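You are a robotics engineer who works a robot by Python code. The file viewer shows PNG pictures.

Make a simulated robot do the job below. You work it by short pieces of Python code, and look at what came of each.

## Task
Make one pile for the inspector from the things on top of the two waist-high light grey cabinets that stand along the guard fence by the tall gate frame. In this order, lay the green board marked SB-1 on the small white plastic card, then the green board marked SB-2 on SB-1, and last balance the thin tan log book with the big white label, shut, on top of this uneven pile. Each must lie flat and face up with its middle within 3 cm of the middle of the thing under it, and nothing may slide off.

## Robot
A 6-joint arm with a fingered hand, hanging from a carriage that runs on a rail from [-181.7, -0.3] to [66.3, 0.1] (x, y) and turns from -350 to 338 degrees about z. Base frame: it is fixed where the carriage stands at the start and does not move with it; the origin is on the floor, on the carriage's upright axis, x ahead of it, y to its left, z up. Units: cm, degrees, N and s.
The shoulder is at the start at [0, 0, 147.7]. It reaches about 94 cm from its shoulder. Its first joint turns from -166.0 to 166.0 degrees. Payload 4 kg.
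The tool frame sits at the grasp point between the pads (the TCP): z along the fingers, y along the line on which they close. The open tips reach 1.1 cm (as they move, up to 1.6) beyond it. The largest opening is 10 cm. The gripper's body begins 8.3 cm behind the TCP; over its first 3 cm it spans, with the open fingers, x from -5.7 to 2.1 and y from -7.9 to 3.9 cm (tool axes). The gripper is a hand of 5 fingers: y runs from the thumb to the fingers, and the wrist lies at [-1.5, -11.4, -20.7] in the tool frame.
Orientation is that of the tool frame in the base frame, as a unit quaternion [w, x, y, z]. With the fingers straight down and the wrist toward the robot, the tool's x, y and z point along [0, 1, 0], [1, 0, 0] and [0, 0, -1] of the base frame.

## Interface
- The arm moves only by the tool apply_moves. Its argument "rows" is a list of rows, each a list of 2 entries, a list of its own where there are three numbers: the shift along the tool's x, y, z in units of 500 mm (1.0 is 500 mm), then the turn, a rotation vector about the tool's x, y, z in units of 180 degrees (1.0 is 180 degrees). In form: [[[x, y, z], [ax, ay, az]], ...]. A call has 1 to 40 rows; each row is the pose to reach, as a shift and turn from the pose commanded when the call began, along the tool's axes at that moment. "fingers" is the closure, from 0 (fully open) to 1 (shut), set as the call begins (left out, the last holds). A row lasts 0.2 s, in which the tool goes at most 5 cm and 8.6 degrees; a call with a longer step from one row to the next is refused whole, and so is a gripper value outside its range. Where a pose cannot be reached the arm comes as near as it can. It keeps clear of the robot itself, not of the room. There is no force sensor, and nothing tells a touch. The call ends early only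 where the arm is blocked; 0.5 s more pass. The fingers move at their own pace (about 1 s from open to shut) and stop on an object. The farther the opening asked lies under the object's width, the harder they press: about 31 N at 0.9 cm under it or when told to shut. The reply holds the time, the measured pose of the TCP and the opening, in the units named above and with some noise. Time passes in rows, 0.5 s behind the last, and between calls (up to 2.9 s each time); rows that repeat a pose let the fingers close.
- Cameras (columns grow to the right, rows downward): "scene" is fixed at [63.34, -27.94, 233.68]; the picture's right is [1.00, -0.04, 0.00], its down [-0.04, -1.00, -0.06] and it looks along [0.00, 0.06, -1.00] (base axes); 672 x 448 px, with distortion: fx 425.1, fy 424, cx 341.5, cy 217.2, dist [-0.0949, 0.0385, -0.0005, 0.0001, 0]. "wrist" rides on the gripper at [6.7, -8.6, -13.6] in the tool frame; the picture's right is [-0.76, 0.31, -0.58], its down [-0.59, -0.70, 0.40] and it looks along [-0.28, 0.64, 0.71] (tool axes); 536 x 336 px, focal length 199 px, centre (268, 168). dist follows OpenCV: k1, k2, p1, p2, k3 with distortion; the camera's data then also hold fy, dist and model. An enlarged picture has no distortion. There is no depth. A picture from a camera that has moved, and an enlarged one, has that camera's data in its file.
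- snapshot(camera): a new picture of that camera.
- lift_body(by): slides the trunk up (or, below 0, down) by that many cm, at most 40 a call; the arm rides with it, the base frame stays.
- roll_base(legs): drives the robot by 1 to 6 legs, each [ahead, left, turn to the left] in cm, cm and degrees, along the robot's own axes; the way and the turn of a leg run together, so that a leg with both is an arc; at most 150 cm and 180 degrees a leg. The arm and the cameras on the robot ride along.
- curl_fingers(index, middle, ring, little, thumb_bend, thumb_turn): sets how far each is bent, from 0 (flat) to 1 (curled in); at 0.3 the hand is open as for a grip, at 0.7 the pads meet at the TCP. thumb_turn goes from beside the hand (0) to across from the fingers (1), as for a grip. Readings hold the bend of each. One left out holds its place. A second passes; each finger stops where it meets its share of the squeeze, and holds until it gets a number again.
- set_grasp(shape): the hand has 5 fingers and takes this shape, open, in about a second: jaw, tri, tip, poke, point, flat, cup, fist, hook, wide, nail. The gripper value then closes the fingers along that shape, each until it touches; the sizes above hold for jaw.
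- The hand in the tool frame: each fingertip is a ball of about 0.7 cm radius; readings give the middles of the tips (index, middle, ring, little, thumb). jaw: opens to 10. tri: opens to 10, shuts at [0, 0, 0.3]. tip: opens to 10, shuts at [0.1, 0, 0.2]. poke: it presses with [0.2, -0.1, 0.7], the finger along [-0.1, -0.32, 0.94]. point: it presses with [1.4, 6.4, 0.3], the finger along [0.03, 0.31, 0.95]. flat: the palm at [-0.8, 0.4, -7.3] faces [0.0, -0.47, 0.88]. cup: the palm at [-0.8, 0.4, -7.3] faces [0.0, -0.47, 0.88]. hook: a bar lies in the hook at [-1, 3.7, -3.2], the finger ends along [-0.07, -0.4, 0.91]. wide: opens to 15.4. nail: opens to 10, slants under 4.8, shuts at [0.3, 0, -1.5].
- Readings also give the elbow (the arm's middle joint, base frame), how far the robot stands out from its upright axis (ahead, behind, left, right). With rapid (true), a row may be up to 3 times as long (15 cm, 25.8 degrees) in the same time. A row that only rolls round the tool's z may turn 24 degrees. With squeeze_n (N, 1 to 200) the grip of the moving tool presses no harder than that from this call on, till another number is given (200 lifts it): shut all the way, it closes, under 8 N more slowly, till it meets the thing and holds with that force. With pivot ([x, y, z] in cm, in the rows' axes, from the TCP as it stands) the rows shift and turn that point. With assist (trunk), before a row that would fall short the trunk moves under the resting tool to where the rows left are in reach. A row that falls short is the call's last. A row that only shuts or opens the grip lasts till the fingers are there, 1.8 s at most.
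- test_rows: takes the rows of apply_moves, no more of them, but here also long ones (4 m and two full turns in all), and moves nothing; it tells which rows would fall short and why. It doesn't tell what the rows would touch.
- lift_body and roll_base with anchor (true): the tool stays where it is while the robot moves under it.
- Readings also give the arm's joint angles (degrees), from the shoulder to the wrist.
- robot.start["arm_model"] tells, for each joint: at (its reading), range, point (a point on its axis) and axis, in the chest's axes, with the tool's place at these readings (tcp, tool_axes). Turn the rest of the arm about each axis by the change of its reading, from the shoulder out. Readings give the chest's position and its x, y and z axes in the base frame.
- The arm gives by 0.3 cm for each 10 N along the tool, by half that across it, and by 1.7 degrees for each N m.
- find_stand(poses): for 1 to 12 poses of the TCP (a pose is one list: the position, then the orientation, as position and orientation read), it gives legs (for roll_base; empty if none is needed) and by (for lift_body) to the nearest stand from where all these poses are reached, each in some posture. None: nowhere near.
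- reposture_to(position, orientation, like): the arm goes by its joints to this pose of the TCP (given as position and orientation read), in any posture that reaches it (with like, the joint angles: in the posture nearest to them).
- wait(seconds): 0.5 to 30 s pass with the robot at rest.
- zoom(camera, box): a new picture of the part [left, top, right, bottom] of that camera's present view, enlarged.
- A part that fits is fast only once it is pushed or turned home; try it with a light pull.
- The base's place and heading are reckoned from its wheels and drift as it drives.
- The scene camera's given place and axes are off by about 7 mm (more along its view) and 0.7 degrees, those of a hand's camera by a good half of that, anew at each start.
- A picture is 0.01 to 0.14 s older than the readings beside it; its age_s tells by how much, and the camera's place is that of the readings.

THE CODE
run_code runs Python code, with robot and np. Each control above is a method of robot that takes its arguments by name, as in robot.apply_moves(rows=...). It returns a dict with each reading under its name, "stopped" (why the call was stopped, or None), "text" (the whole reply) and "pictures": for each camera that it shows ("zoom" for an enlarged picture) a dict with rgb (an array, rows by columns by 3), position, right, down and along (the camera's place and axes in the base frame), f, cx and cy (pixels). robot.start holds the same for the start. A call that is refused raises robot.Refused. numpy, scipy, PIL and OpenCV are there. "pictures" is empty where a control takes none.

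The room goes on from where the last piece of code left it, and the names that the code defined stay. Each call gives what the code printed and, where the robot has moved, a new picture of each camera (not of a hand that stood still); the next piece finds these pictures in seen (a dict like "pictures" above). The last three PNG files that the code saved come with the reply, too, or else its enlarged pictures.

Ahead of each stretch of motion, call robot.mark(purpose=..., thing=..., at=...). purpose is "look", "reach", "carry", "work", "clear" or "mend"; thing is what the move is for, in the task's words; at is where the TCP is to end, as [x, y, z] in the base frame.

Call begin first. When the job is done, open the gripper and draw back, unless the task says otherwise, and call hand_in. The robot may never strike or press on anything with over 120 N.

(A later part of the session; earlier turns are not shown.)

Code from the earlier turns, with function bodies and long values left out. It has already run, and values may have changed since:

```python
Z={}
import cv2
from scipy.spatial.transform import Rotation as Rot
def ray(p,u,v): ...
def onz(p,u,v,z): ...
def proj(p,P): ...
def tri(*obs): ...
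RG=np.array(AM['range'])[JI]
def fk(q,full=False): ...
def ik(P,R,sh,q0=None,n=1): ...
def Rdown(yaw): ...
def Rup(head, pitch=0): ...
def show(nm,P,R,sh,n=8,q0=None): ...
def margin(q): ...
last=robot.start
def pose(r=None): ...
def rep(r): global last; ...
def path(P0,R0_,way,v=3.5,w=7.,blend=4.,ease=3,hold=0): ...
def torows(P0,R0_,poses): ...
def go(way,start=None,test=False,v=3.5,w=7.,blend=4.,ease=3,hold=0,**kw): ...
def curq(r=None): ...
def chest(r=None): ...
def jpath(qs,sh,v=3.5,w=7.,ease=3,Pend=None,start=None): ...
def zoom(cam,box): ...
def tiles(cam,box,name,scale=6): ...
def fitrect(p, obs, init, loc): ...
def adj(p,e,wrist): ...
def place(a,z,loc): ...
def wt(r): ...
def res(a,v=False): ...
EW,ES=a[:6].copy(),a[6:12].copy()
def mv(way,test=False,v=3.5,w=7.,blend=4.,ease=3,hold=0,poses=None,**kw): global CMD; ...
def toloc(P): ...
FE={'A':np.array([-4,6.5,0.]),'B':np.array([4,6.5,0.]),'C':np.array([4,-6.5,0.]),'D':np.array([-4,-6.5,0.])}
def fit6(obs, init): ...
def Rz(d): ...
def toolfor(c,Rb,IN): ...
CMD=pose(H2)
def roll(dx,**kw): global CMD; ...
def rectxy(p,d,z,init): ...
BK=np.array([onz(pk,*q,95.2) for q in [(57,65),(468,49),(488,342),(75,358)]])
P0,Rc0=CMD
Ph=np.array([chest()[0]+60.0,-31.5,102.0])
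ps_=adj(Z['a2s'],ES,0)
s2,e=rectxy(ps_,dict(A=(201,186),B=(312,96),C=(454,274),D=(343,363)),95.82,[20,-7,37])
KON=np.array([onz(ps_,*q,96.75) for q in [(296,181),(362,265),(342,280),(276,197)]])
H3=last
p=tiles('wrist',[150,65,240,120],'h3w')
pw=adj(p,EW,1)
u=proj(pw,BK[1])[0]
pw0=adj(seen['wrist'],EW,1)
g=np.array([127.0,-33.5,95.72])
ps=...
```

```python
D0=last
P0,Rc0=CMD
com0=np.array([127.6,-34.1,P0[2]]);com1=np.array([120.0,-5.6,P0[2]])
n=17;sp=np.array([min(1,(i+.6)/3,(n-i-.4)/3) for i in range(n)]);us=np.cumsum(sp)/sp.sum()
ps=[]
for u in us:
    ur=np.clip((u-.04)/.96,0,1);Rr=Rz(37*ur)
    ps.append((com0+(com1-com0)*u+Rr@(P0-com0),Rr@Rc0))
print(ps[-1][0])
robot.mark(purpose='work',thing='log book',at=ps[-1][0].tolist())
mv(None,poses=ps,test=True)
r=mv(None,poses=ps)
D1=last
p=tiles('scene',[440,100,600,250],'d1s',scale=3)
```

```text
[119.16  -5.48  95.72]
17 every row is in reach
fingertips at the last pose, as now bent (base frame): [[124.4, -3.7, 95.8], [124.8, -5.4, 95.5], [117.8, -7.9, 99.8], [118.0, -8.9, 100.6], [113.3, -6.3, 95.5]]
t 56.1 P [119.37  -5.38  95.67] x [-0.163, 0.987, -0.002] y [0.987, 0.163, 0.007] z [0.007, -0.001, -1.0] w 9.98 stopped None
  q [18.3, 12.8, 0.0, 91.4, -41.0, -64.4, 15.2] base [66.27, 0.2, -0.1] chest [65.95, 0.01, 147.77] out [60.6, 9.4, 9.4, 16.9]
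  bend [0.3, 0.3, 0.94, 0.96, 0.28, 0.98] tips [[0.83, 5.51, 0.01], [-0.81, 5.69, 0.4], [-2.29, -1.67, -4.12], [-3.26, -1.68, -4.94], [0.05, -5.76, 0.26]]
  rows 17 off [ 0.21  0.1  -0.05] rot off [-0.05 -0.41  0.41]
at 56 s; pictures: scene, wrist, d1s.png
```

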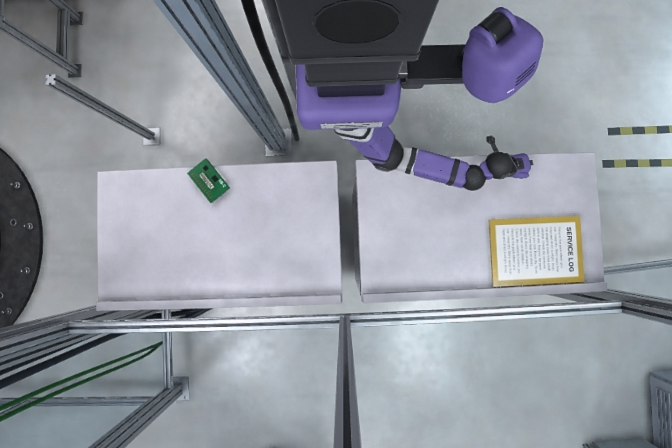

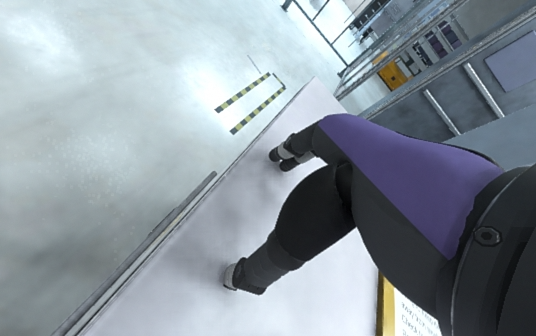

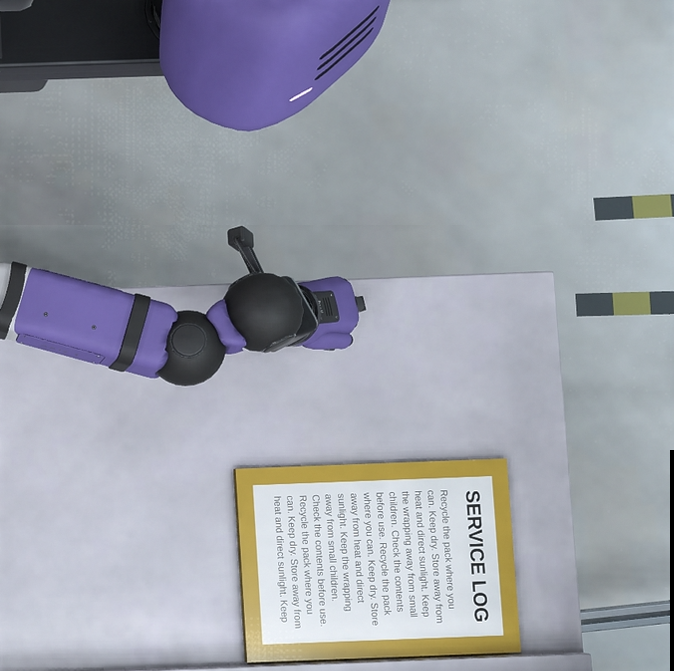

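```python
Z['bkb']=zoom('scene',[480,205,620,305])
a_=cv2.cvtColor(Z['bk']['rgb'],cv2.COLOR_RGB2GRAY).astype(np.float32);b_=cv2.cvtColor(Z['bkb']['rgb'],cv2.COLOR_RGB2GRAY).astype(np.float32)
m=np.zeros(a_.shape,np.uint8);m[80:330,100:450]=255
M=np.eye(2,3,dtype=np.float32);cc,M=cv2.findTransformECC(a_,b_,M,cv2.MOTION_EUCLIDEAN,(3,100,1e-6),m,5);print(cc,M.tolist())
# joint deflection under the press
for nm,r_,cm in (('pressed',D0,(np.array([127.0,-33.5,95.72]),Rdown(-28))),('free',D1,CMD),('free H3',H3,None)):
    P,R=pose(r_);ax=np.array(r_['chest axes']).T
    pm,Rm=fk(curq(r_));print(nm,'model-meas',ax@pm+chest(r_)-P,np.degrees(Rot.from_matrix(ax@Rm@R.T).as_rotvec()))
Z['gap']=zoom('scene',[560,265,615,300])
```

```text
0.9935697946641366 [[1.0, -4.3563893996179104e-05, -0.1452036052942276], [4.3563893996179104e-05, 1.0, -0.2638785243034363]]
pressed model-meas [-0.1  -0.05 -0.04] [0.09 0.1  0.03]
free model-meas [-0.11 -0.03  0.06] [ 0.02 -0.01 -0.04]
free H3 model-meas [-0.1  -0.03  0.01] [-0.06 -0.18 -0.04]
at 56 s; pictures: 240_zoom.png, 241_zoom.png
```

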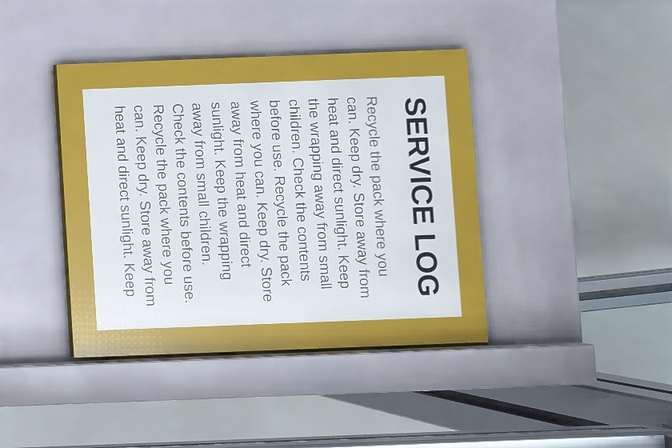

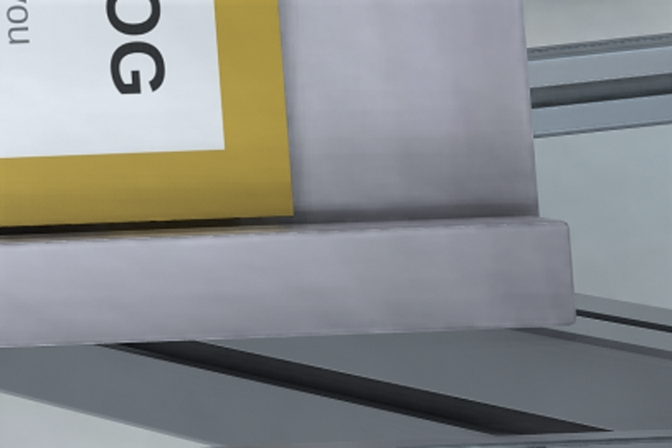

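```python
Rtilt=Rot.from_euler('y',-8,degrees=True).as_matrix()
Rp=Rdown(-52)@Rtilt
g=np.array([126.0,-33.5,96.3])
show('start',g-[0,0,2],Rp,[66,0,147.7],1,q0=[28,45,40,20,-50,0])
show('end',[118.5,-6,95],Rz(37)@Rp,[66,0,147.7],1,q0=[10,20,80,0,-60,0])
P0,Rc0=CMD
ps=path(P0,Rc0,[(P0+[0.5,-2.5,3.0],Rz(-4)@Rc0),(g+[0,0,2.6],Rp),(g+[0,0,.3],Rp)],v=4,w=8,blend=2,ease=2)
rad=np.array([0.87,-0.49,0])
ps+=[(g+[0,0,-d]-rad*d*.5,Rp) for d in (.5,1.3,2.0)]
gp=ps[-1][0]
ps+=[(gp+np.array([-0.2,1,0])*s,Rp) for s in (0.5,1.5,3.0,4.3,5.0)]
mv(None,poses=ps,test=True);print(np.array([p for p,r in ps]))
```

```text
start [66, 0, 147.7] err 0.0 [ 19.  44.  36.  37. -45.  -4.] elb [ 93.  -9. 124.] w5 [116. -17. 116.] w6 [120. -24. 115.]
end [66, 0, 147.7] err 0.0 [ -5.  11.  93.  44. -63. -29.] elb [ 77.   1. 112.] w5 [102.   3. 114.] w6 [108.  -2. 116.]
19 every row is in reach
fingertips at the last pose, as now bent (base frame): [[128.2, -31.7, 94.2], [126.9, -32.9, 94.0], [121.7, -27.6, 98.7], [121.1, -28.2, 99.6], [120.5, -23.3, 94.0]]
[[119.33  -6.31  96.71]
 [119.8   -8.52  98.52]
 [120.6  -11.76  98.75]
 [121.42 -15.06  98.77]
 [122.24 -18.36  98.79]
 [123.06 -21.67  98.82]
 [123.88 -24.97  98.84]
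 [124.7  -28.27  98.86]
 [125.52 -31.58  98.89]
 [126.   -33.5   97.9 ]
 [126.   -33.5   96.6 ]
 [125.78 -33.38  95.8 ]
 [125.43 -33.18  95.  ]
 [125.13 -33.01  94.3 ]
 [125.03 -32.51  94.3 ]
 [124.83 -31.51  94.3 ]
 [124.53 -30.01  94.3 ]
 [124.27 -28.71  94.3 ]
 [124.13 -28.01  94.3 ]]
at 56 s; pictures: scene, wrist
```

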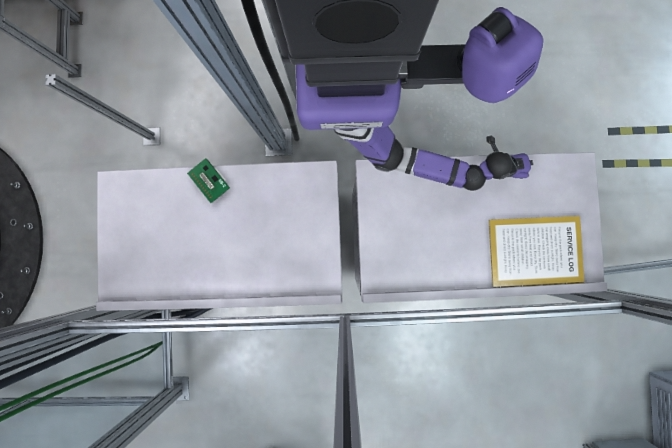

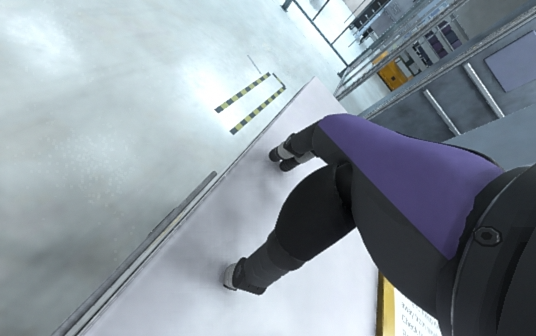

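```python
g=np.array([126.0,-34.2,96.3])
ps=path(P0,Rc0,[(P0+[0.5,-2.5,3.0],Rz(-4)@Rc0),(g+[0,0,2.6],Rp),(g+[0,0,.3],Rp)],v=4,w=8,blend=2,ease=2)
ps+=[(g+[0,0,-d]-rad*d*.5,Rp) for d in (.5,1.25,1.85)]
gp=ps[-1][0]
ps+=[(gp+np.array([-0.2,1,0])*s,Rp) for s in (0.5,1.5,3.0,4.3,5.0)]
robot.mark(purpose='mend',thing='log book',at=ps[-1][0].tolist())
r=mv(None,poses=ps)
if r['stopped'] is None: CMD=ps[-1]
D2=last
p=tiles('scene',[470,170,620,305],'d2s',scale=3)
```

```text
t 60.4 P [125.09 -29.32  96.16] x [0.779, 0.614, -0.127] y [0.619, -0.785, -0.004] z [-0.103, -0.076, -0.992] w 9.95 stopped None
  q [14.2, 38.1, 0.0, 51.4, 46.6, -52.5, -11.8] base [66.27, 0.2, -0.1] chest [66.05, -0.06, 147.81] out [64.5, 9.4, 9.4, 35.5]
  bend [0.3, 0.29, 0.94, 0.96, 0.27, 0.99] tips [[0.83, 5.51, 0.01], [-0.81, 5.94, 0.32], [-2.29, -1.67, -4.12], [-3.26, -1.68, -4.94], [-0.35, -5.78, 0.2]]
  rows 19 off [ 0.89 -0.57  1.71] rot off [ 0.6  -0.39  0.23]
at 60 s; pictures: scene, wrist, d2s.png
```

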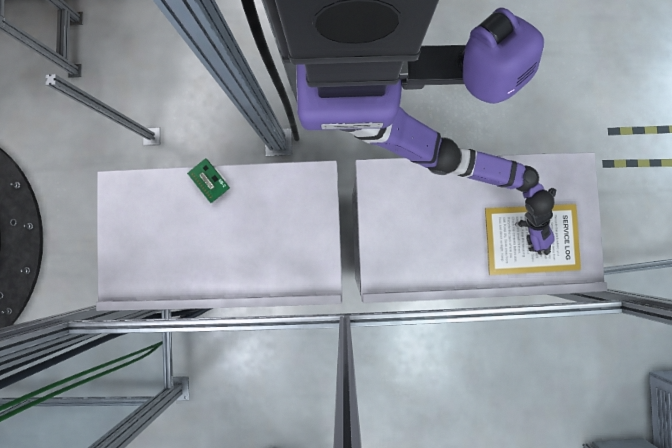

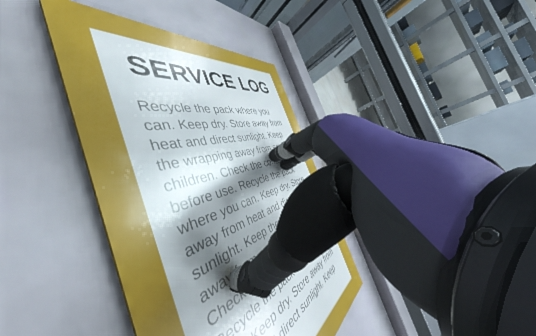

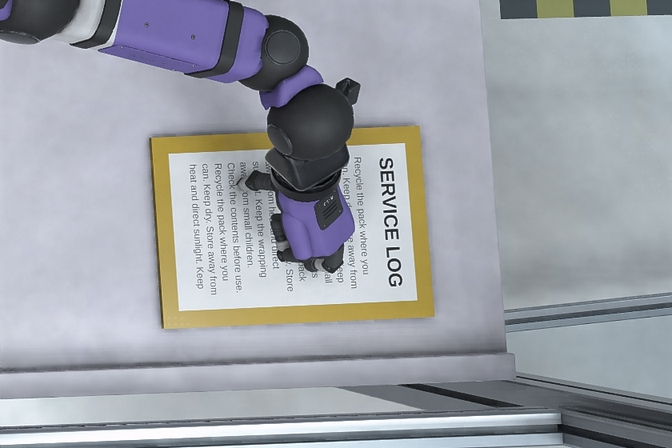

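```python
BL=np.array([(-15.6,11.05,0),(15.6,11.05,0),(15.6,-11.05,0),(-15.6,-11.05,0)])
for k,v in zip(('bA','bB','bC','bD'),BL): FE[k]=v
ps_=adj(Z['d2s'],ES,0)
b,e=rectxy(ps_,dict(bA=(150,138),bB=(420,125),bC=(435,317),bD=(163,329)),95.2,[127,-30,0]);print(b,e)
def dragto(b,b1,n,dz):
    P0,Rc0=CMD;Pm,Rm=pose();off=P0-Pm
    c0=np.array([b[0],b[1],Pm[2]]);c1=np.array([b1[0],b1[1],Pm[2]])
    sp=np.array([min(1,(i+.6)/2.5,(n-i-.4)/2.5) for i in range(n)]);us=np.cumsum(sp)/sp.sum()
    return [(c0+(c1-c0)*u+Rz((b1[2]-b[2])*u)@(Pm-c0)+off+[0,0,dz*u],Rz((b1[2]-b[2])*u)@Rc0) for u in us]
mid=np.array([122.3,-13.5,25.0])
ps=dragto(b,mid,11,0.12)
robot.mark(purpose='work',thing='log book',at=[117.5,-6.5,96.2])
mv(None,poses=ps,test=True)
r=mv(None,poses=ps)
if r['stopped'] is None: CMD=ps[-1]
D3=last
p=tiles('scene',[450,120,610,270],'d3s',scale=3)
```

```text
[126.93 -30.11   0.71] [ 1.  -0.2 -0.7  0.3 -0.8 -0.4  0.5  0.3]
11 every row is in reach
fingertips at the last pose, as now bent (base frame): [[124.6, -14.7, 94.5], [124.2, -16.3, 94.4], [117.1, -13.6, 99.0], [116.7, -14.4, 99.9], [114.0, -10.5, 94.4]]
t 63.1 P [120.28 -13.37  96.34] x [0.461, 0.877, -0.137] y [0.885, -0.465, -0.001] z [-0.065, -0.121, -0.991] w 9.89 stopped None
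  q [0.5, 17.8, 0.0, 85.6, 52.2, -62.1, -30.7] base [66.27, 0.2, -0.1] chest [66.06, -0.03, 147.81] out [60.9, 9.4, 9.4, 18.7]
  bend [0.3, 0.3, 0.94, 0.96, 0.28, 1.0] tips [[0.83, 5.51, 0.01], [-0.9, 5.75, 0.46], [-2.29, -1.67, -4.12], [-3.26, -1.68, -4.94], [-0.55, -5.71, 0.18]]
  rows 11 off [ 0.88 -0.41  1.77] rot off [ 0.15 -0.01 -0.01]
at 63 s; pictures: scene, wrist, d3s.png
```

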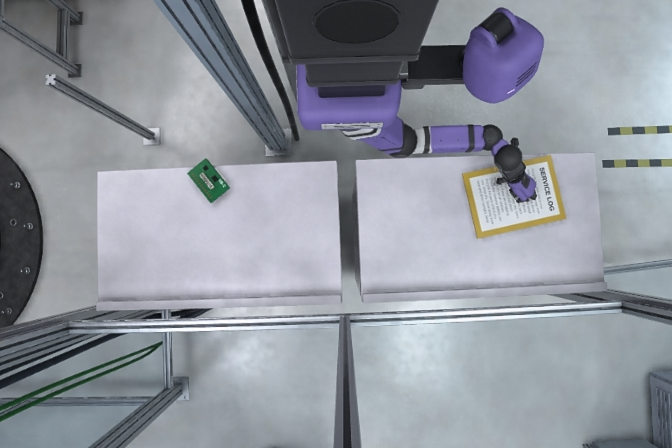

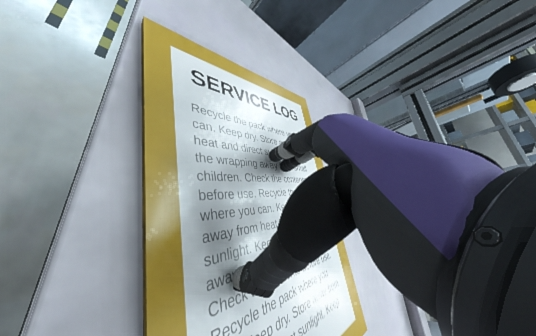

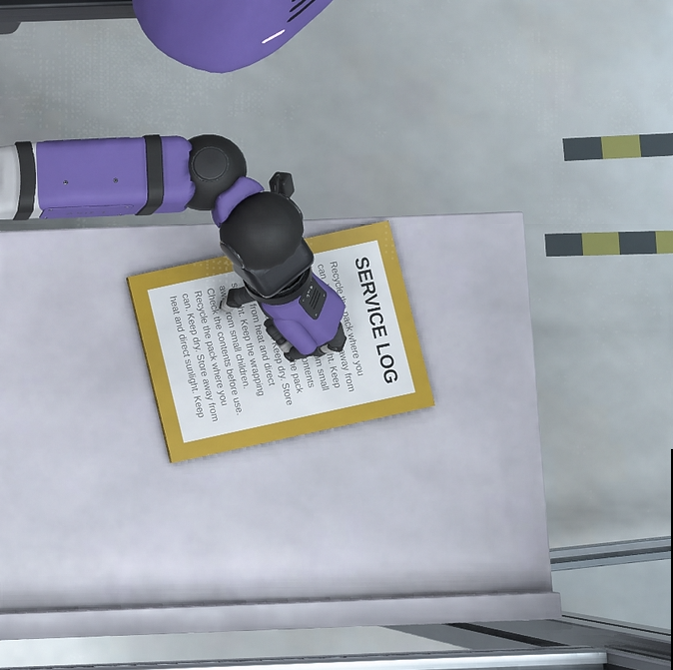

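```python
ps_=adj(Z['d3s'],ES,0)
b,e=rectxy(ps_,dict(bA=(127,277),bB=(388,221),bC=(435,405),bD=(171,463)),95.2,[122,-15,10]);print(b,e)
print('edge',onz(ps_,0,231,94.45),onz(ps_,523,212,94.45))
print(wt(D3)[[0,1,4]])
P0,Rc0=CMD;Pm,Rm=pose()
R1=Rdown(-25)@Rtilt@Rot.from_euler('x',0.7,degrees=True).as_matrix()
thumb=np.array([0,-5.8,.3])
th0=np.array([b[0]-1.0,b[1]-2.5,0]);g=th0-R1@thumb;g[2]=96.3
up=Pm+[0,0,1.3]
ps=[(P0+(Pm-P0)*.6,Rc0)]+path(Pm,Rc0,[(up,Rc0),(g+[0,0,1.4],R1),(g+[0,0,.3],R1)],v=2.5,ease=1.5,blend=1)
rad=np.array([0.95,-0.32,0])
ps+=[(g+[0,0,-d]-rad*d*.5,R1) for d in (.5,1.25,1.75)]
off=ps[-1][0]-g
th1=np.array([119.6-0.3,-5.6-2.7,0]);n=10
sp=np.array([min(1,(i+.6)/2.5,(n-i-.4)/2.5) for i in range(n)]);us=np.cumsum(sp)/sp.sum()
for u in us:
    Ru=Rz(36*u)@R1;pp=th0+(th1-th0)*u-Ru@thumb;pp[2]=96.3
    ps.append((pp+off+[0,.3*u,.15*u],Ru))
mv(None,poses=ps,test=True);print(np.array([p for p,r in ps]))
```

```text
[121.29 -15.57  10.38] [ 0.1  0.   0.3 -0.9 -0.5  0.5  0.1  0.4]
edge [89.59 -1.48 94.45] [150.81  -1.33  94.45]
[[125.54 -15.21  96.21]
 [124.93 -16.89  96.  ]
 [114.96 -11.22  96.24]]
20 every row is in reach
fingertips at the last pose, as now bent (base frame): [[129.4, -4.6, 94.6], [129.9, -6.3, 94.4], [122.8, -8.5, 99.1], [123.1, -9.3, 100.1], [118.6, -8.2, 94.7]]
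[[119.93 -13.21  95.63]
 [120.32 -13.42  97.34]
 [121.5  -15.02  97.65]
 [122.86 -16.85  97.67]
 [124.22 -18.69  97.68]
 [125.49 -20.4   97.54]
 [125.56 -20.5   96.6 ]
 [125.32 -20.42  95.8 ]
 [124.97 -20.3   95.05]
 [124.73 -20.22  94.55]
 [124.75 -19.8   94.55]
 [124.78 -18.69  94.57]
 [124.8  -16.95  94.59]
 [124.78 -15.19  94.61]
 [124.73 -13.43  94.62]
 [124.63 -11.67  94.64]
 [124.51  -9.9   94.66]
 [124.34  -8.13  94.68]
 [124.21  -7.    94.7 ]
 [124.16  -6.58  94.7 ]]
at 63 s; pictures: scene, wrist
```

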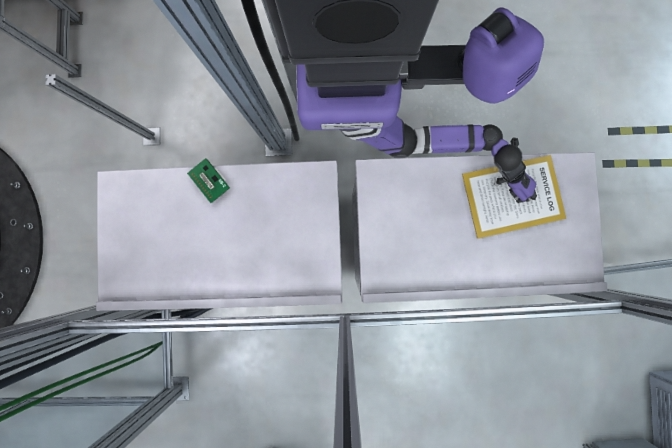

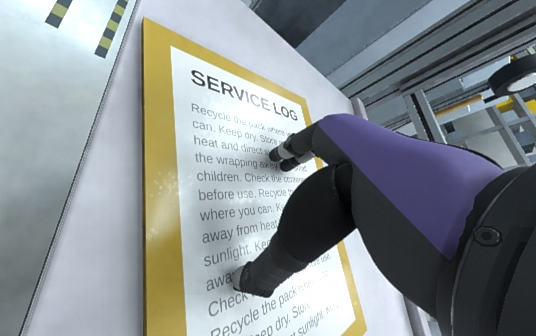

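```python
ps=ps[:10];n=8
sp=np.array([min(1,(i+.6)/2.5,(n-i-.4)/2.5) for i in range(n)]);us=np.cumsum(sp)/sp.sum()
for u in us:
    Ru=Rz(28*u)@R1;pp=th0+(th1-th0)*u*.6-Ru@thumb;pp[2]=96.3
    ps.append((pp+off+[0,.2*u,.1*u],Ru))
robot.mark(purpose='work',thing='log book',at=[124.5,-7.5,96.3])
r=mv(None,poses=ps)
if r['stopped'] is None: CMD=ps[-1]
D4=last
p=tiles('scene',[445,100,605,250],'d4s',scale=3)
```

```text
t 67.2 P [125.21 -11.72  96.26] x [-0.048, 0.989, -0.142] y [0.999, 0.048, -0.008] z [-0.001, -0.143, -0.99] w 9.94 stopped None
  q [13.6, 19.9, 0.0, 81.5, -8.0, -64.0, -11.1] base [66.27, 0.2, -0.1] chest [66.08, 0.02, 147.76] out [66.5, 9.4, 9.4, 16.3]
  bend [0.3, 0.29, 0.94, 0.96, 0.26, 0.97] tips [[0.83, 5.51, 0.01], [-0.83, 5.78, 0.33], [-2.29, -1.67, -4.12], [-3.26, -1.68, -4.94], [0.2, -6.05, 0.15]]
  rows 18 off [ 0.55 -0.33  1.61] rot off [-0.17 -0.26 -0.17]
at 67 s; pictures: scene, wrist, d4s.png
```

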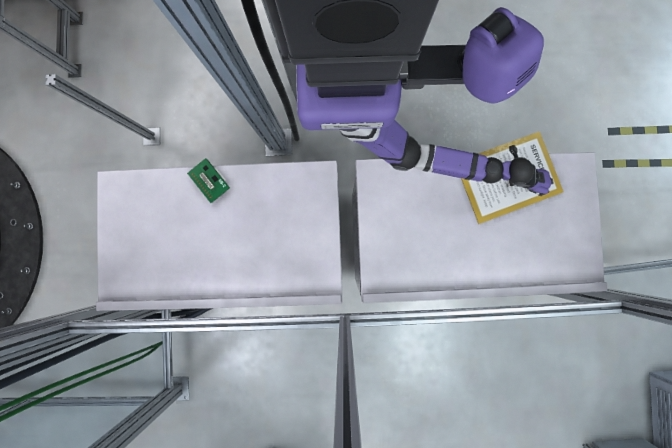

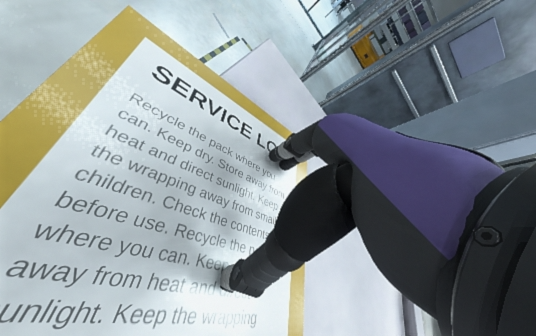

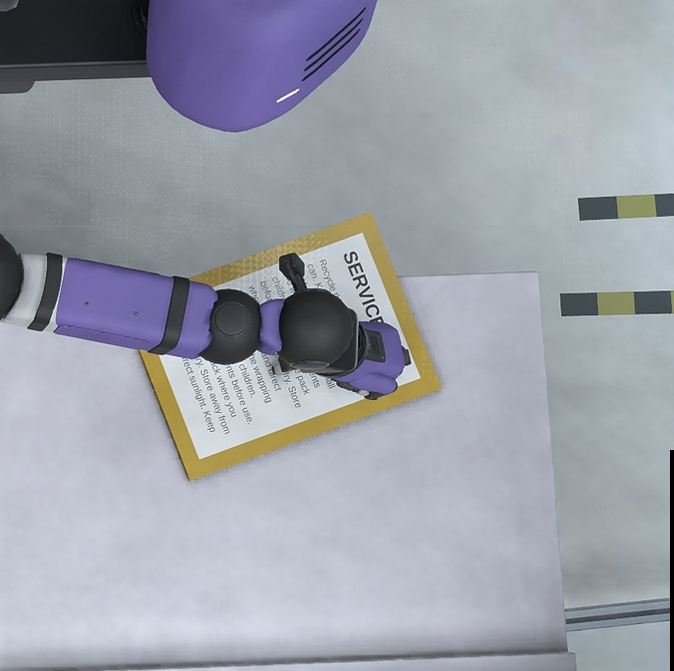

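```python
ps_=adj(Z['d4s'],ES,0)
b,e=rectxy(ps_,dict(bB=(370,212),bC=(440,389),bD=(190,481)),95.2,[121,-9,20]);print(b,e)
t=wt(D4)[[0,1,4]];print(t,[(Rz(-b[2])@(x-[b[0],b[1],0]))[:2] for x in t])
```

```text
[119.93  -9.11  18.19] [ 0.3 -0.5  0.9 -0.2 -1.1  0.7]
[[130.67 -10.64  96.09]
 [131.02 -12.31  96.01]
 [119.16 -11.83  96.13]] [array([ 9.73, -4.81]), array([ 9.54, -6.51]), array([-1.58, -2.35])]
at 67 s; pictures: none, as the robot has not moved
```

```python
P0,Rc0=CMD;Pm,Rm=pose();off=P0-Pm
th0=Pm+Rc0@thumb;ps=[]
for u in (0.1,0.33,0.62,0.88,1.0):
    Ru=Rz(13*u)@Rc0;pp=th0+np.array([-0.3,3.5,0])*u-Ru@thumb;pp[2]=Pm[2]
    ps.append((pp+off,Ru))
ps+=[(pp+off*.55,Ru),(pp+off*.1+[0,0,.1],Ru),(pp+[0,0,1.2],Ru),(pp+[0,0,2.2],Ru)]
robot.mark(purpose='work',thing='log book',at=pp.tolist())
r=mv(None,poses=ps)
D5=last
p=tiles('scene',[440,95,600,245],'d5s',scale=3)
```

```text
t 69.5 P [124.65  -6.84  98.48] x [-0.27, 0.953, -0.137] y [0.962, 0.272, -0.009] z [0.029, -0.134, -0.991] w 10.0 stopped None
  q [15.2, 20.9, 0.0, 84.7, -33.1, -66.8, 1.0] base [66.27, 0.2, -0.1] chest [65.93, 0.12, 147.69] out [65.9, 9.4, 9.4, 16.0]
  bend [0.3, 0.3, 0.94, 0.96, 0.26, 0.97] tips [[0.83, 5.51, 0.01], [-0.95, 5.71, 0.41], [-2.29, -1.67, -4.12], [-3.26, -1.68, -4.94], [0.11, -5.73, 0.35]]
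  rows 9 off [-0.04  0.09  0.02] rot off [ 0.18 -0.13 -0.14]
at 69 s; pictures: scene, wrist, d5s.png
```

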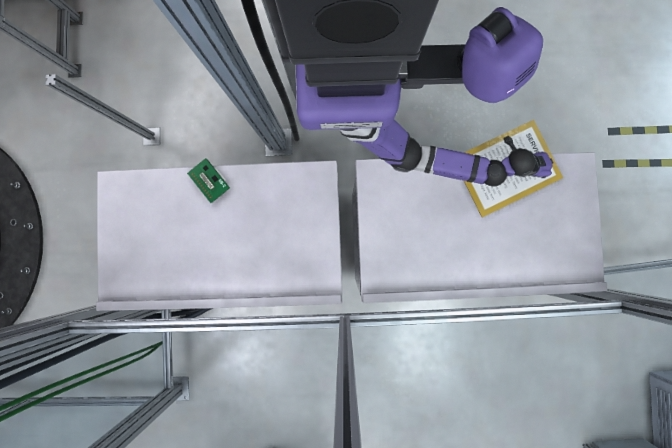

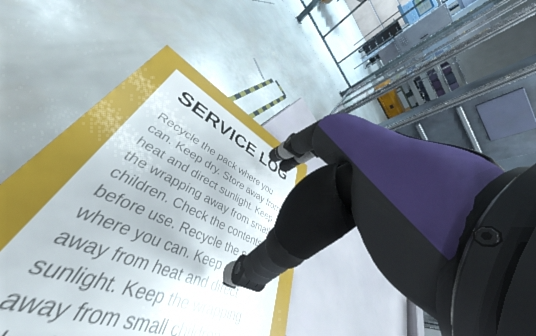

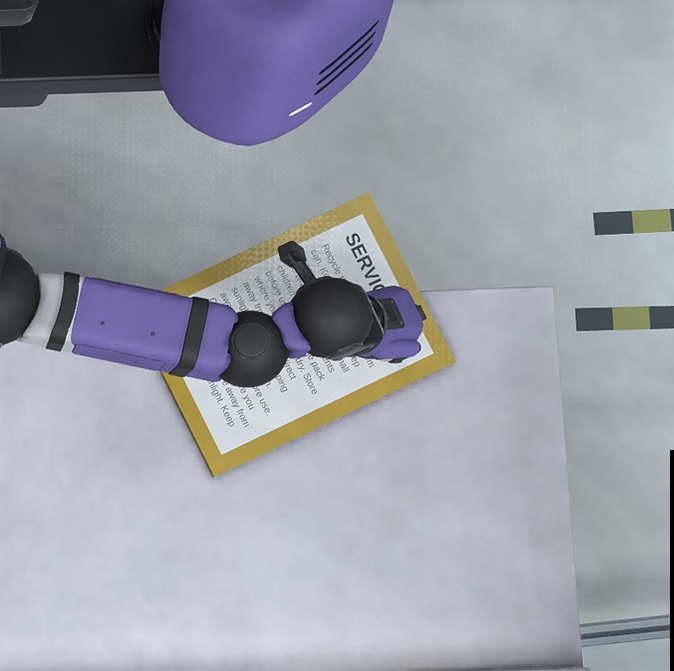

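```python
ps_=adj(Z['d5s'],ES,0)
bk,e=rectxy(ps_,dict(bB=(369,192),bC=(455,361),bD=(213,477)),95.2,[120,-5,23]);print(bk,e)
for head in (-53,-57):
  h=np.array([np.cos(np.radians(head)),np.sin(np.radians(head)),0])
  for pitch in (0,-6):
    for sz in (152,154,156,158):
        out=[]
        for L,z in ((14.5,96.5),(8.5,96.3),(8.5,101)):
            G=np.array([bk[0],bk[1],z])-h*L
            e,q=ik(G,Rup(head,pitch),np.array([66,0,sz]),q0=[-35,30,30,65,-30,-140])[0]
            out.append('%.1f %s'%(e,q.round(0).tolist()))
        print(head,pitch,sz,' | '.join(out))
```

```text
[119.72  -5.91  23.39] [-0.2 -0.7  0.1  0.6  0.1  0. ]
-53 0 152 0.7 [-45.0, 21.0, 51.0, 84.0, -37.0, -158.0] | 0.0 [-37.0, 20.0, 54.0, 78.0, -35.0, -161.0] | 0.9 [-36.0, 19.0, 65.0, 84.0, -36.0, -172.0]
-53 0 154 0.0 [-45.0, 22.0, 47.0, 82.0, -37.0, -153.0] | 0.0 [-37.0, 21.0, 48.0, 75.0, -34.0, -155.0] | 0.0 [-37.0, 19.0, 61.0, 83.0, -36.0, -169.0]
-53 0 156 0.0 [-45.0, 23.0, 40.0, 78.0, -36.0, -146.0] | 0.0 [-36.0, 23.0, 41.0, 71.0, -32.0, -148.0] | 0.0 [-37.0, 20.0, 56.0, 80.0, -36.0, -163.0]
-53 0 158 0.0 [-45.0, 26.0, 30.0, 73.0, -34.0, -138.0] | 0.0 [-36.0, 26.0, 31.0, 67.0, -30.0, -141.0] | 0.0 [-37.0, 21.0, 50.0, 76.0, -35.0, -157.0]
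-53 -6 152 0.5 [-47.0, 24.0, 41.0, 84.0, -32.0, -151.0] | 0.0 [-38.0, 22.0, 45.0, 78.0, -29.0, -154.0] | 0.6 [-38.0, 20.0, 60.0, 84.0, -30.0, -167.0]
-53 -6 154 0.0 [-47.0, 26.0, 34.0, 81.0, -31.0, -145.0] | 0.0 [-38.0, 25.0, 37.0, 75.0, -27.0, -147.0] | 0.0 [-38.0, 21.0, 54.0, 82.0, -30.0, -163.0]
-53 -6 156 0.0 [-47.0, 30.0, 21.0, 76.0, -29.0, -134.0] | 0.0 [-38.0, 29.0, 24.0, 71.0, -25.0, -138.0] | 0.0 [-38.0, 22.0, 48.0, 79.0, -29.0, -156.0]
-53 -6 158 0.7 [-46.0, 35.0, 7.0, 70.0, -26.0, -124.0] | 0.6 [-37.0, 34.0, 8.0, 65.0, -21.0, -128.0] | 0.0 [-38.0, 24.0, 40.0, 76.0, -28.0, -150.0]
-57 0 152 0.5 [-44.0, 28.0, 40.0, 84.0, -38.0, -152.0] | 0.0 [-37.0, 25.0, 45.0, 79.0, -36.0, -156.0] | 1.5 [-36.0, 24.0, 56.0, 84.0, -36.0, -167.0]
-57 0 154 0.0 [-45.0, 28.0, 35.0, 81.0, -38.0, -146.0] | 0.0 [-36.0, 27.0, 38.0, 75.0, -34.0, -149.0] | 0.1 [-37.0, 24.0, 53.0, 84.0, -37.0, -164.0]
-57 0 156 0.0 [-44.0, 31.0, 24.0, 75.0, -36.0, -137.0] | 0.0 [-36.0, 30.0, 28.0, 70.0, -32.0, -141.0] | 0.0 [-37.0, 25.0, 48.0, 80.0, -36.0, -158.0]
-57 0 158 0.3 [-44.0, 38.0, 5.0, 66.0, -31.0, -123.0] | 0.2 [-36.0, 37.0, 7.0, 63.0, -27.0, -127.0] | 0.0 [-36.0, 26.0, 41.0, 76.0, -35.0, -152.0]
-57 -6 152 0.0 [-46.0, 31.0, 28.0, 83.0, -33.0, -144.0] | 0.0 [-38.0, 29.0, 33.0, 78.0, -29.0, -148.0] | 1.1 [-37.0, 25.0, 49.0, 84.0, -30.0, -161.0]
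-57 -6 154 0.0 [-46.0, 39.0, 6.0, 74.0, -30.0, -127.0] | 0.0 [-38.0, 33.0, 19.0, 73.0, -27.0, -137.0] | 0.0 [-38.0, 26.0, 45.0, 83.0, -31.0, -158.0]
-57 -6 156 1.0 [-46.0, 38.0, 5.0, 72.0, -29.0, -125.0] | 0.7 [-37.0, 37.0, 7.0, 68.0, -24.0, -128.0] | 0.0 [-38.0, 28.0, 37.0, 80.0, -30.0, -150.0]
-57 -6 158 2.0 [-45.0, 37.0, 6.0, 70.0, -29.0, -123.0] | 1.8 [-37.0, 36.0, 8.0, 66.0, -23.0, -127.0] | 0.0 [-38.0, 31.0, 25.0, 75.0, -28.0, -142.0]
at 69 s; pictures: none, as the robot has not moved
```

```python
robot.mark(purpose='reach',thing='log book',at=[114.6,0.8,96.3])
Pa,Ra=pose()
r=rep(robot.lift_body(by=8.6))
CMD=(CMD[0]+pose()[0]-Pa,CMD[1])
r=rep(robot.curl_fingers(index=0.33,middle=0.33,ring=0.3,little=0.3,thumb_bend=0.8,thumb_turn=1.0))
```

```text
t 71.1 P [124.67  -6.77 107.04] x [-0.27, 0.953, -0.134] y [0.962, 0.272, -0.009] z [0.028, -0.131, -0.991] w 9.88 stopped None
  q [15.2, 20.9, 0.0, 84.6, -33.0, -66.7, 0.9] base [66.27, 0.2, -0.1] chest [66.02, 0.05, 156.4] out [65.9, 9.4, 9.4, 16.0]
  bend [0.3, 0.3, 0.94, 0.96, 0.31, 0.98] tips [[0.83, 5.51, 0.01], [-0.95, 5.71, 0.41], [-2.29, -1.67, -4.12], [-3.26, -1.68, -4.94], [0.05, -5.75, 0.3]]
t 72.3 P [124.59  -6.79 107.15] x [-0.272, 0.952, -0.139] y [0.962, 0.273, -0.008] z [0.03, -0.135, -0.99] w 3.27 stopped None
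  q [15.2, 21.0, 0.0, 84.6, -33.1, -66.7, 1.0] base [66.27, 0.2, -0.1] chest [66.02, 0.05, 156.4] out [66.0, 9.4, 9.4, 16.0]
  bend [0.33, 0.33, 0.7, 0.77, 0.83, 1.0] tips [[0.64, 5.23, 0.16], [-1.18, 5.33, 0.43], [-2.61, 1.39, -0.84], [-3.72, 0.46, -2.37], [0.26, 0.51, -0.28]]
at 72 s; pictures: scene, wrist
```

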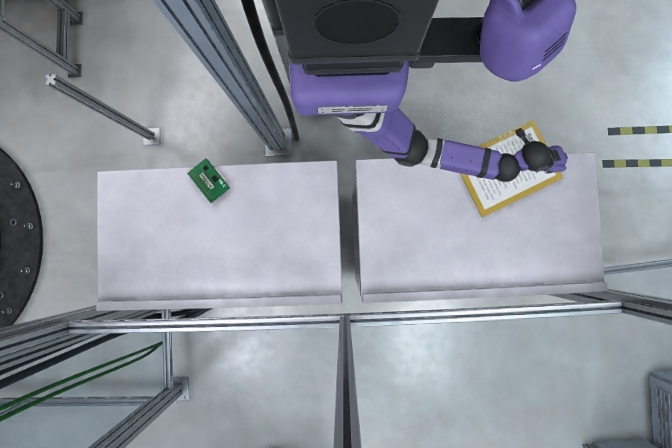

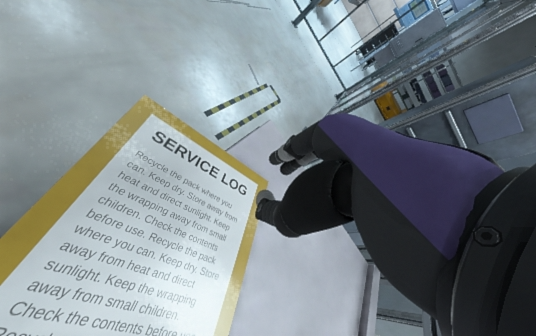

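```python
HS=[((0.7,5.3,0.2),.8),((-1.1,5.3,.4),.8),((-2.8,5.8,0),.8),((-4.3,5.4,-2.1),.8),((.3,.5,-.3),.8),
    ((1,5.8,-3.5),1.3),((-4.3,5.3,-4.5),1.3),((1,2.8,-8),1.6),((-4.5,2.8,-8),1.6),((0,-3.5,-3.5),1.4),((0,-5.5,-7),2.2),
    ((-1.6,-2,-10.5),4.3),((-1.5,-7.2,-15.1),4.2),((6.7,-8.6,-13.6),2.6)]
def boxd(p,c,hs,R=np.eye(3)):
    d=np.abs(R.T@(p-np.array(c)))-np.array(hs);return np.linalg.norm(np.maximum(d,0))+min(d.max(),0)
def obst(book=None):
    O={'cab2':([110,-24.7,47.25],[41,23.4,47.25],np.eye(3)),'cab1':([22,-24.9,47.25],[41,23.2,47.25],np.eye(3)),
       'postA':([30,28.3,110],[4.8,4.8,110],np.eye(3)),'cable':([43,29,110],[5,3.5,110],np.eye(3)),'grey':([51,58,110],[9,13,110],np.eye(3)),
       'frame':([84,52,110],[14,4.5,110],np.eye(3)),'short':([-43,35,45],[4,4,45],np.eye(3)),'fence':([60,-55,100],[100,4,100],np.eye(3))}
    if book is not None: O['book']=([book[0],book[1],94.85],[15.6,11.05,.4],Rz(book[2]))
    return O
def spheres(q,sh):
    p,R,pts=fk(q,True);p=p+sh;pts=pts+sh
    S=[(p+R@np.array(c),r) for c,r in HS]
    S+=[(pts[4],4.6),(pts[3],4.3),(pts[2],5.5),((pts[2]+pts[3])/2,4.3),((pts[1]+pts[2])/2,5.5)]
    return S
def clear(qs,sh,O):
    best={}
    for i,q in enumerate(qs):
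        for j,(c,r) in enumerate(spheres(q,sh if np.ndim(sh)==1 else sh[i])):
            for k,o in O.items():
                d=boxd(c,*o)-r
                if k not in best or d<best[k][0]: best[k]=(round(float(d),1),i,j)
    return best
HEAD=-53;h=np.array([np.cos(np.radians(HEAD)),np.sin(np.radians(HEAD)),0]);Rg=Rup(HEAD)
ZB=95.25
def gripP(L,ytop):  # L: book middle to fingertips; ytop: tool y of the book's top
    return np.array([bk[0],bk[1],ZB+ytop])-h*(L+0.45)-Rg[:,0]*(-0.05)
Ppre=gripP(13.8,2.2);sh=chest()
e,qpre=ik(Ppre,Rg,sh,q0=[-45,23,40,78,-36,-146])[0];print(Ppre,e,qpre)
e,qmid=ik(Ppre+[0,0,0]-h*2.5+[1,1,7],Rup(-45,12)@Rot.from_euler('z',22,degrees=True).as_matrix(),sh,q0=qpre)[0];print(e,qmid)
q0=curq()
for qs in ([q0,qpre],):
    ps,qq=jpath(qs,sh,v=4,w=8,start=CMD);print(len(ps),clear(qq,sh,obst(bk)))
    print(np.array([np.r_[p,q] for (p,r),q in zip(ps,qq)]).round(1))
```

```text
[111.1    5.44  97.45] 8.858589801620602e-14 [ -44.83   22.55   42.24   78.71  -36.21 -148.46]
2.4853319270773823e-12 [ -45.      6.34   91.16   78.89  -47.32 -159.06]
19 {'cab2': (5.4, 18, 0), 'cab1': (29.0, 0, 16), 'postA': (35.8, 18, 18), 'cable': (25.5, 18, 18), 'grey': (31.8, 18, 17), 'frame': (15.9, 18, 15), 'short': (118.1, 18, 16), 'fence': (36.7, 0, 15), 'book': (-1.0, 6, 0)}
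[[ 125.1   -6.1  106.6   13.9   21.    83.7  -30.7  -66.    -2.2]
 [ 125.8   -4.5  105.5   10.8   21.1   81.5  -25.   -64.5   -9.9]
 [ 126.6   -2.1  103.8    6.1   21.2   78.2  -16.2  -62.1  -21.6]
 [ 126.9    0.   101.9    1.2   21.4   74.7   -7.   -59.6  -33.9]
 [ 126.8    1.7  100.1   -3.4   21.5   71.5    1.5  -57.3  -45.2]
 [ 126.3    3.    98.5   -7.6   21.6   68.5    9.4  -55.1  -55.8]
 [ 125.5    4.    97.2  -11.6   21.7   65.7   16.8  -53.1  -65.7]
 [ 124.5    4.7   96.1  -15.3   21.8   63.1   23.7  -51.2  -74.9]
 [ 123.4    5.1   95.2  -18.8   21.9   60.6   30.3  -49.4  -83.7]
 [ 122.1    5.4   94.7  -22.2   22.    58.2   36.5  -47.7  -92.1]
 [ 120.8    5.6   94.3  -25.4   22.    55.9   42.5  -46.1 -100.1]
 [ 119.4    5.7   94.2  -28.5   22.1   53.7   48.3  -44.5 -107.9]
 [ 118.     5.7   94.3  -31.5   22.2   51.6   53.9  -43.  -115.4]
 [ 116.6    5.6   94.6  -34.5   22.3   49.5   59.4  -41.5 -122.7]
 [ 115.1    5.6   95.2  -37.3   22.4   47.5   64.7  -40.  -129.8]
 [ 113.6    5.5   95.9  -40.1   22.4   45.5   70.   -38.6 -136.8]
 [ 112.3    5.5   96.7  -42.6   22.5   43.8   74.6  -37.3 -143. ]
 [ 111.5    5.4   97.2  -44.2   22.5   42.7   77.5  -36.5 -146.9]
 [ 111.1    5.4   97.4  -44.8   22.6   42.2   78.7  -36.2 -148.5]]
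at 72 s; pictures: none, as the robot has not moved
```

```python
from scipy.optimize import minimize
O=obst(bk);O2={k:O[k] for k in ('book','cab2','frame')}
Ppre=gripP(14.2,2.2);e,qpre=ik(Ppre,Rg,sh,q0=qpre)[0]
def bez(c1,c2,U): 
    U=U[:,None];return (1-U)**3*q0+3*U*(1-U)**2*c1+3*U*U*(1-U)*c2+U**3*qpre
U=np.linspace(0,1,22)
def cost(x):
    c1=q0+(qpre-q0)/3+x[:6];c2=q0+(qpre-q0)*2/3+x[6:];Q=bez(c1,c2,U);c=0;P=[]
    for u,q in zip(U,Q):
        S=spheres(q,sh);P.append(S[0][0]);need=2.0+1.5*min(1,(1-u)*6)
        for cc,r in S[:15]:
            for o in O2.values(): c+=max(0,need-(boxd(cc,*o)-r))**2*20
        c+=np.sum(np.maximum(0,q-(RG[:,1]-4))**2)+np.sum(np.maximum(0,RG[:,0]+4-q)**2)
    P=np.array(P)
    return c+np.sum(np.diff(P,axis=0)**2)*.5+np.sum(x**2)*.004
o=minimize(cost,np.array([0,0,20,0,0,0,-8,0,25,0,0,0.]),method='L-BFGS-B',options=dict(maxiter=40));x=o.x;print(o.fun,x)
Q=bez(q0+(qpre-q0)/3+x[:6],q0+(qpre-q0)*2/3+x[6:],np.linspace(0,1,12))
ps,qq=jpath(Q,sh,v=4,w=8,start=CMD);print(len(ps),clear(qq,sh,O))
print(np.array([np.r_[p,q] for (p,r),q in zip(ps,qq)]).round(1))
mv(None,poses=ps,test=True);
```

```text
41.801659307185325 [ -0.2  -10.79  16.71  11.28 -11.23  -2.72 -10.96  -5.1   31.76  21.15  -5.22  -5.22]
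19 {'cab2': (5.7, 18, 0), 'cab1': (26.5, 4, 16), 'postA': (35.7, 18, 18), 'cable': (25.4, 18, 18), 'grey': (31.5, 18, 17), 'frame': (15.6, 18, 15), 'short': (118.1, 18, 16), 'fence': (37.0, 0, 15), 'book': (2.8, 18, 0)}
[[ 124.7   -6.1  106.5   13.5   20.3   84.8  -29.3  -66.7   -3.1]
 [ 124.4   -4.5  105.5    9.6   18.7   85.2  -20.3  -66.6  -12.8]
 [ 124.2   -2.   104.4    3.5   17.    85.5   -7.4  -65.8  -26.9]
 [ 123.9    0.4  103.6   -3.    16.    85.4    5.4  -64.2  -41.2]
 [ 123.5    2.6  103.1   -9.    15.6   84.6   16.7  -62.2  -54.2]
 [ 122.9    4.4  102.5  -14.5   15.6   83.3   26.7  -60.   -66.1]
 [ 122.1    5.9  102.   -19.5   15.9   81.4   35.4  -57.6  -77. ]
 [ 121.2    7.   101.4  -23.8   16.4   79.    43.   -55.3  -86.7]
 [ 120.1    7.8  100.9  -27.7   17.    76.2   49.5  -52.9  -95.6]
 [ 119.     8.3  100.3  -31.    17.6   73.1   55.1  -50.7 -103.6]
 [ 117.9    8.6   99.7  -33.9   18.3   69.7   60.   -48.5 -111. ]
 [ 116.8    8.6   99.2  -36.5   19.    66.1   64.1  -46.5 -117.7]
 [ 115.7    8.4   98.8  -38.7   19.7   62.2   67.7  -44.5 -123.9]
 [ 114.6    8.1   98.4  -40.6   20.4   58.2   70.9  -42.6 -129.8]
 [ 113.5    7.6   98.1  -42.2   21.    54.    73.6  -40.9 -135.2]
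 [ 112.5    7.    97.8  -43.5   21.6   49.6   75.8  -39.2 -140.2]
 [ 111.6    6.4   97.6  -44.5   22.2   45.6   77.6  -37.7 -144.5]
 [ 111.1    5.9   97.5  -45.2   22.5   43.    78.7  -36.8 -147.1]
 [ 110.9    5.8   97.4  -45.4   22.7   42.    79.1  -36.4 -148.2]]
19 every row is in reach
fingertips at the last pose, as now bent (base frame): [[110.4, 5.3, 92.3], [111.9, 6.1, 92.2], [112.3, 8.1, 96.1], [112.4, 9.8, 97.0], [110.4, 5.8, 97.0]]
at 72 s; pictures: scene, wrist
```

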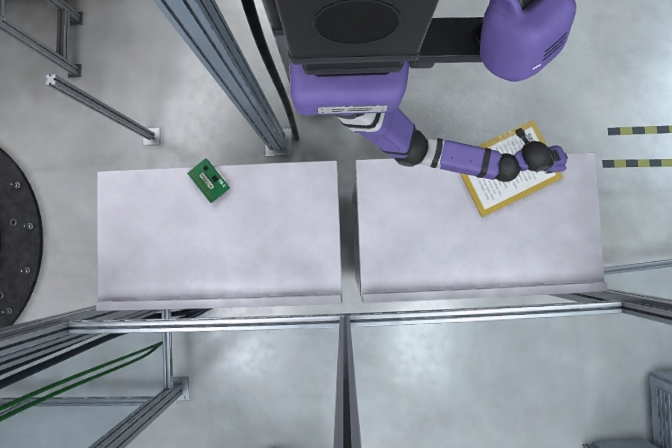

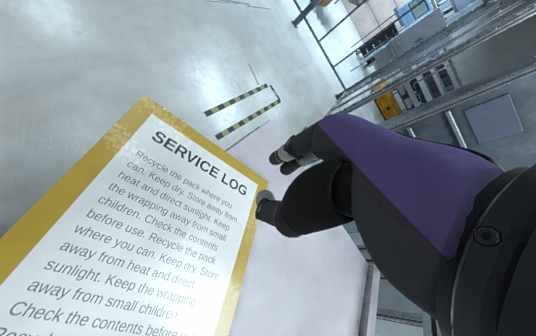

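```python
robot.mark(purpose='reach',thing='log book',at=gripP(8.3,1.5).tolist())
r=mv(None,poses=ps)
B0=last
p=tiles('scene',[430,85,590,235],'b0s',scale=3)
p=tiles('wrist',[200,120,340,250],'b0w')
```

```text
t 76.6 P [110.86   5.71  97.47] x [-0.798, -0.602, -0.001] y [0.002, -0.001, -1.0] z [0.602, -0.798, 0.002] w 2.77 stopped None
  q [-45.6, 22.7, 0.0, 42.0, 79.0, -36.2, -148.2] base [66.27, 0.19, -0.1] chest [66.02, 0.04, 156.4] out [48.1, 10.0, 33.9, 11.6]
  bend [0.33, 0.33, 0.3, 0.3, 0.87, 1.0] tips [[0.64, 5.23, 0.16], [-1.18, 5.33, 0.43], [-2.68, 5.66, -0.01], [-4.37, 5.21, -2.05], [0.46, 1.04, -0.76]]
  rows 19 off [-0.   -0.05  0.02] rot off [-0.05 -0.1   0.02]
at 77 s; pictures: scene, wrist, b0s.png, b0w.png
```

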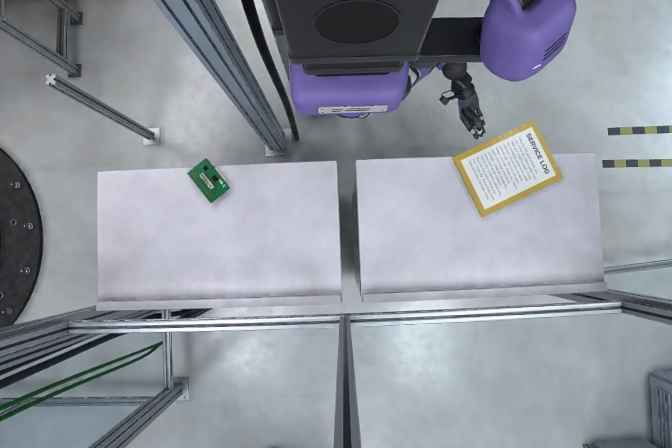

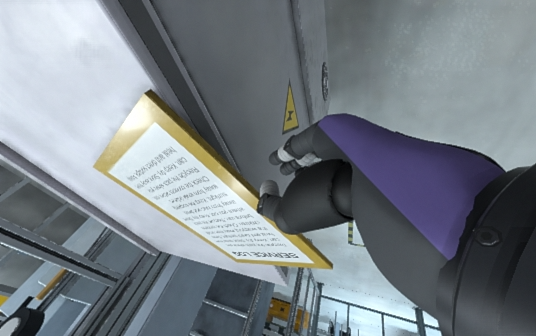

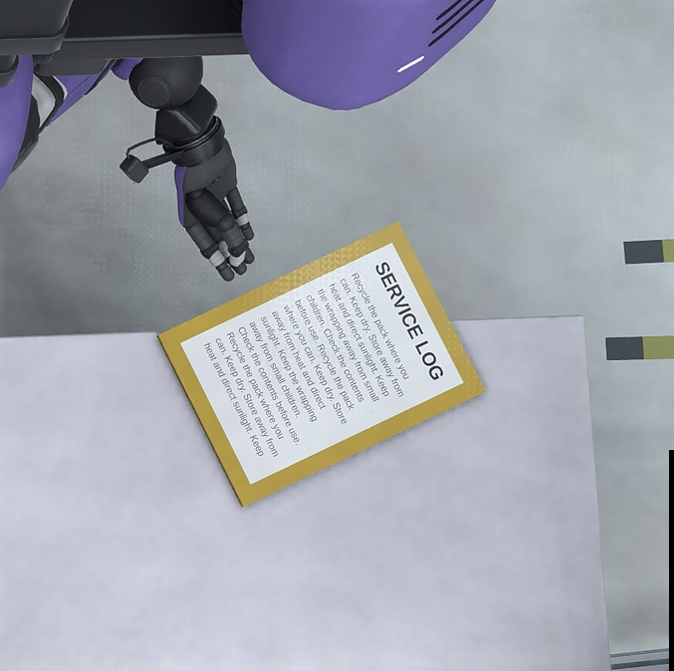

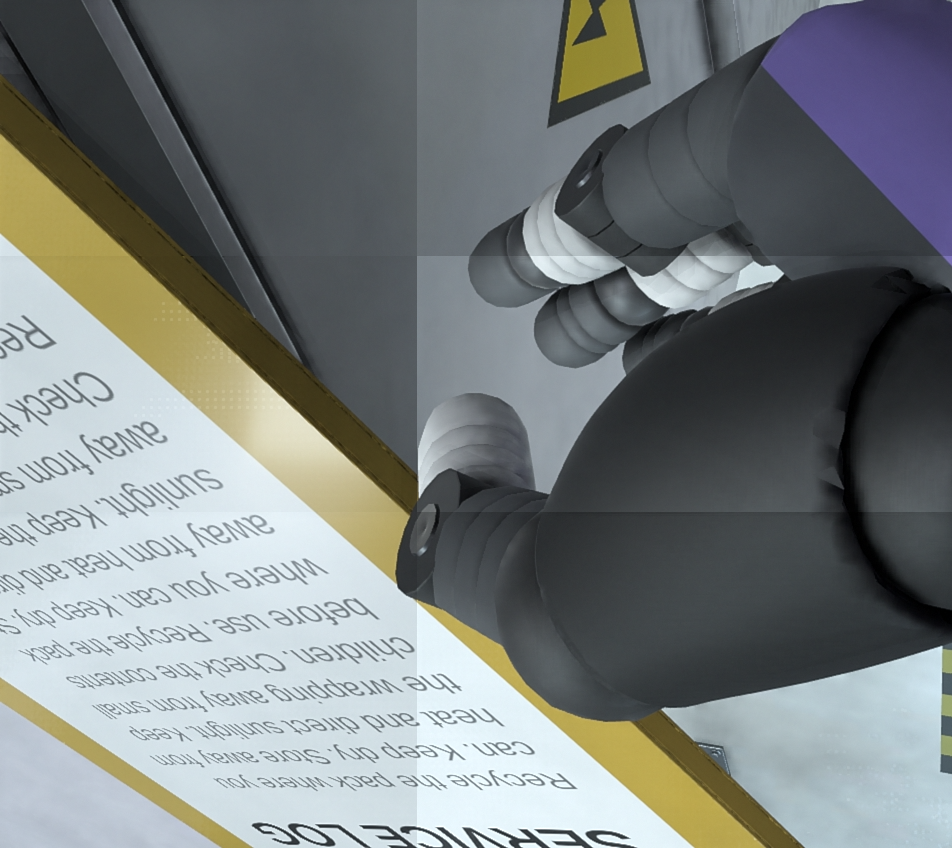

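```python
p=tiles('wrist',[80,78,190,180],'b0a')
p=tiles('wrist',[240,220,345,290],'b0b')
```

```text
at 77 s; pictures: b0a.png, b0b.png
```

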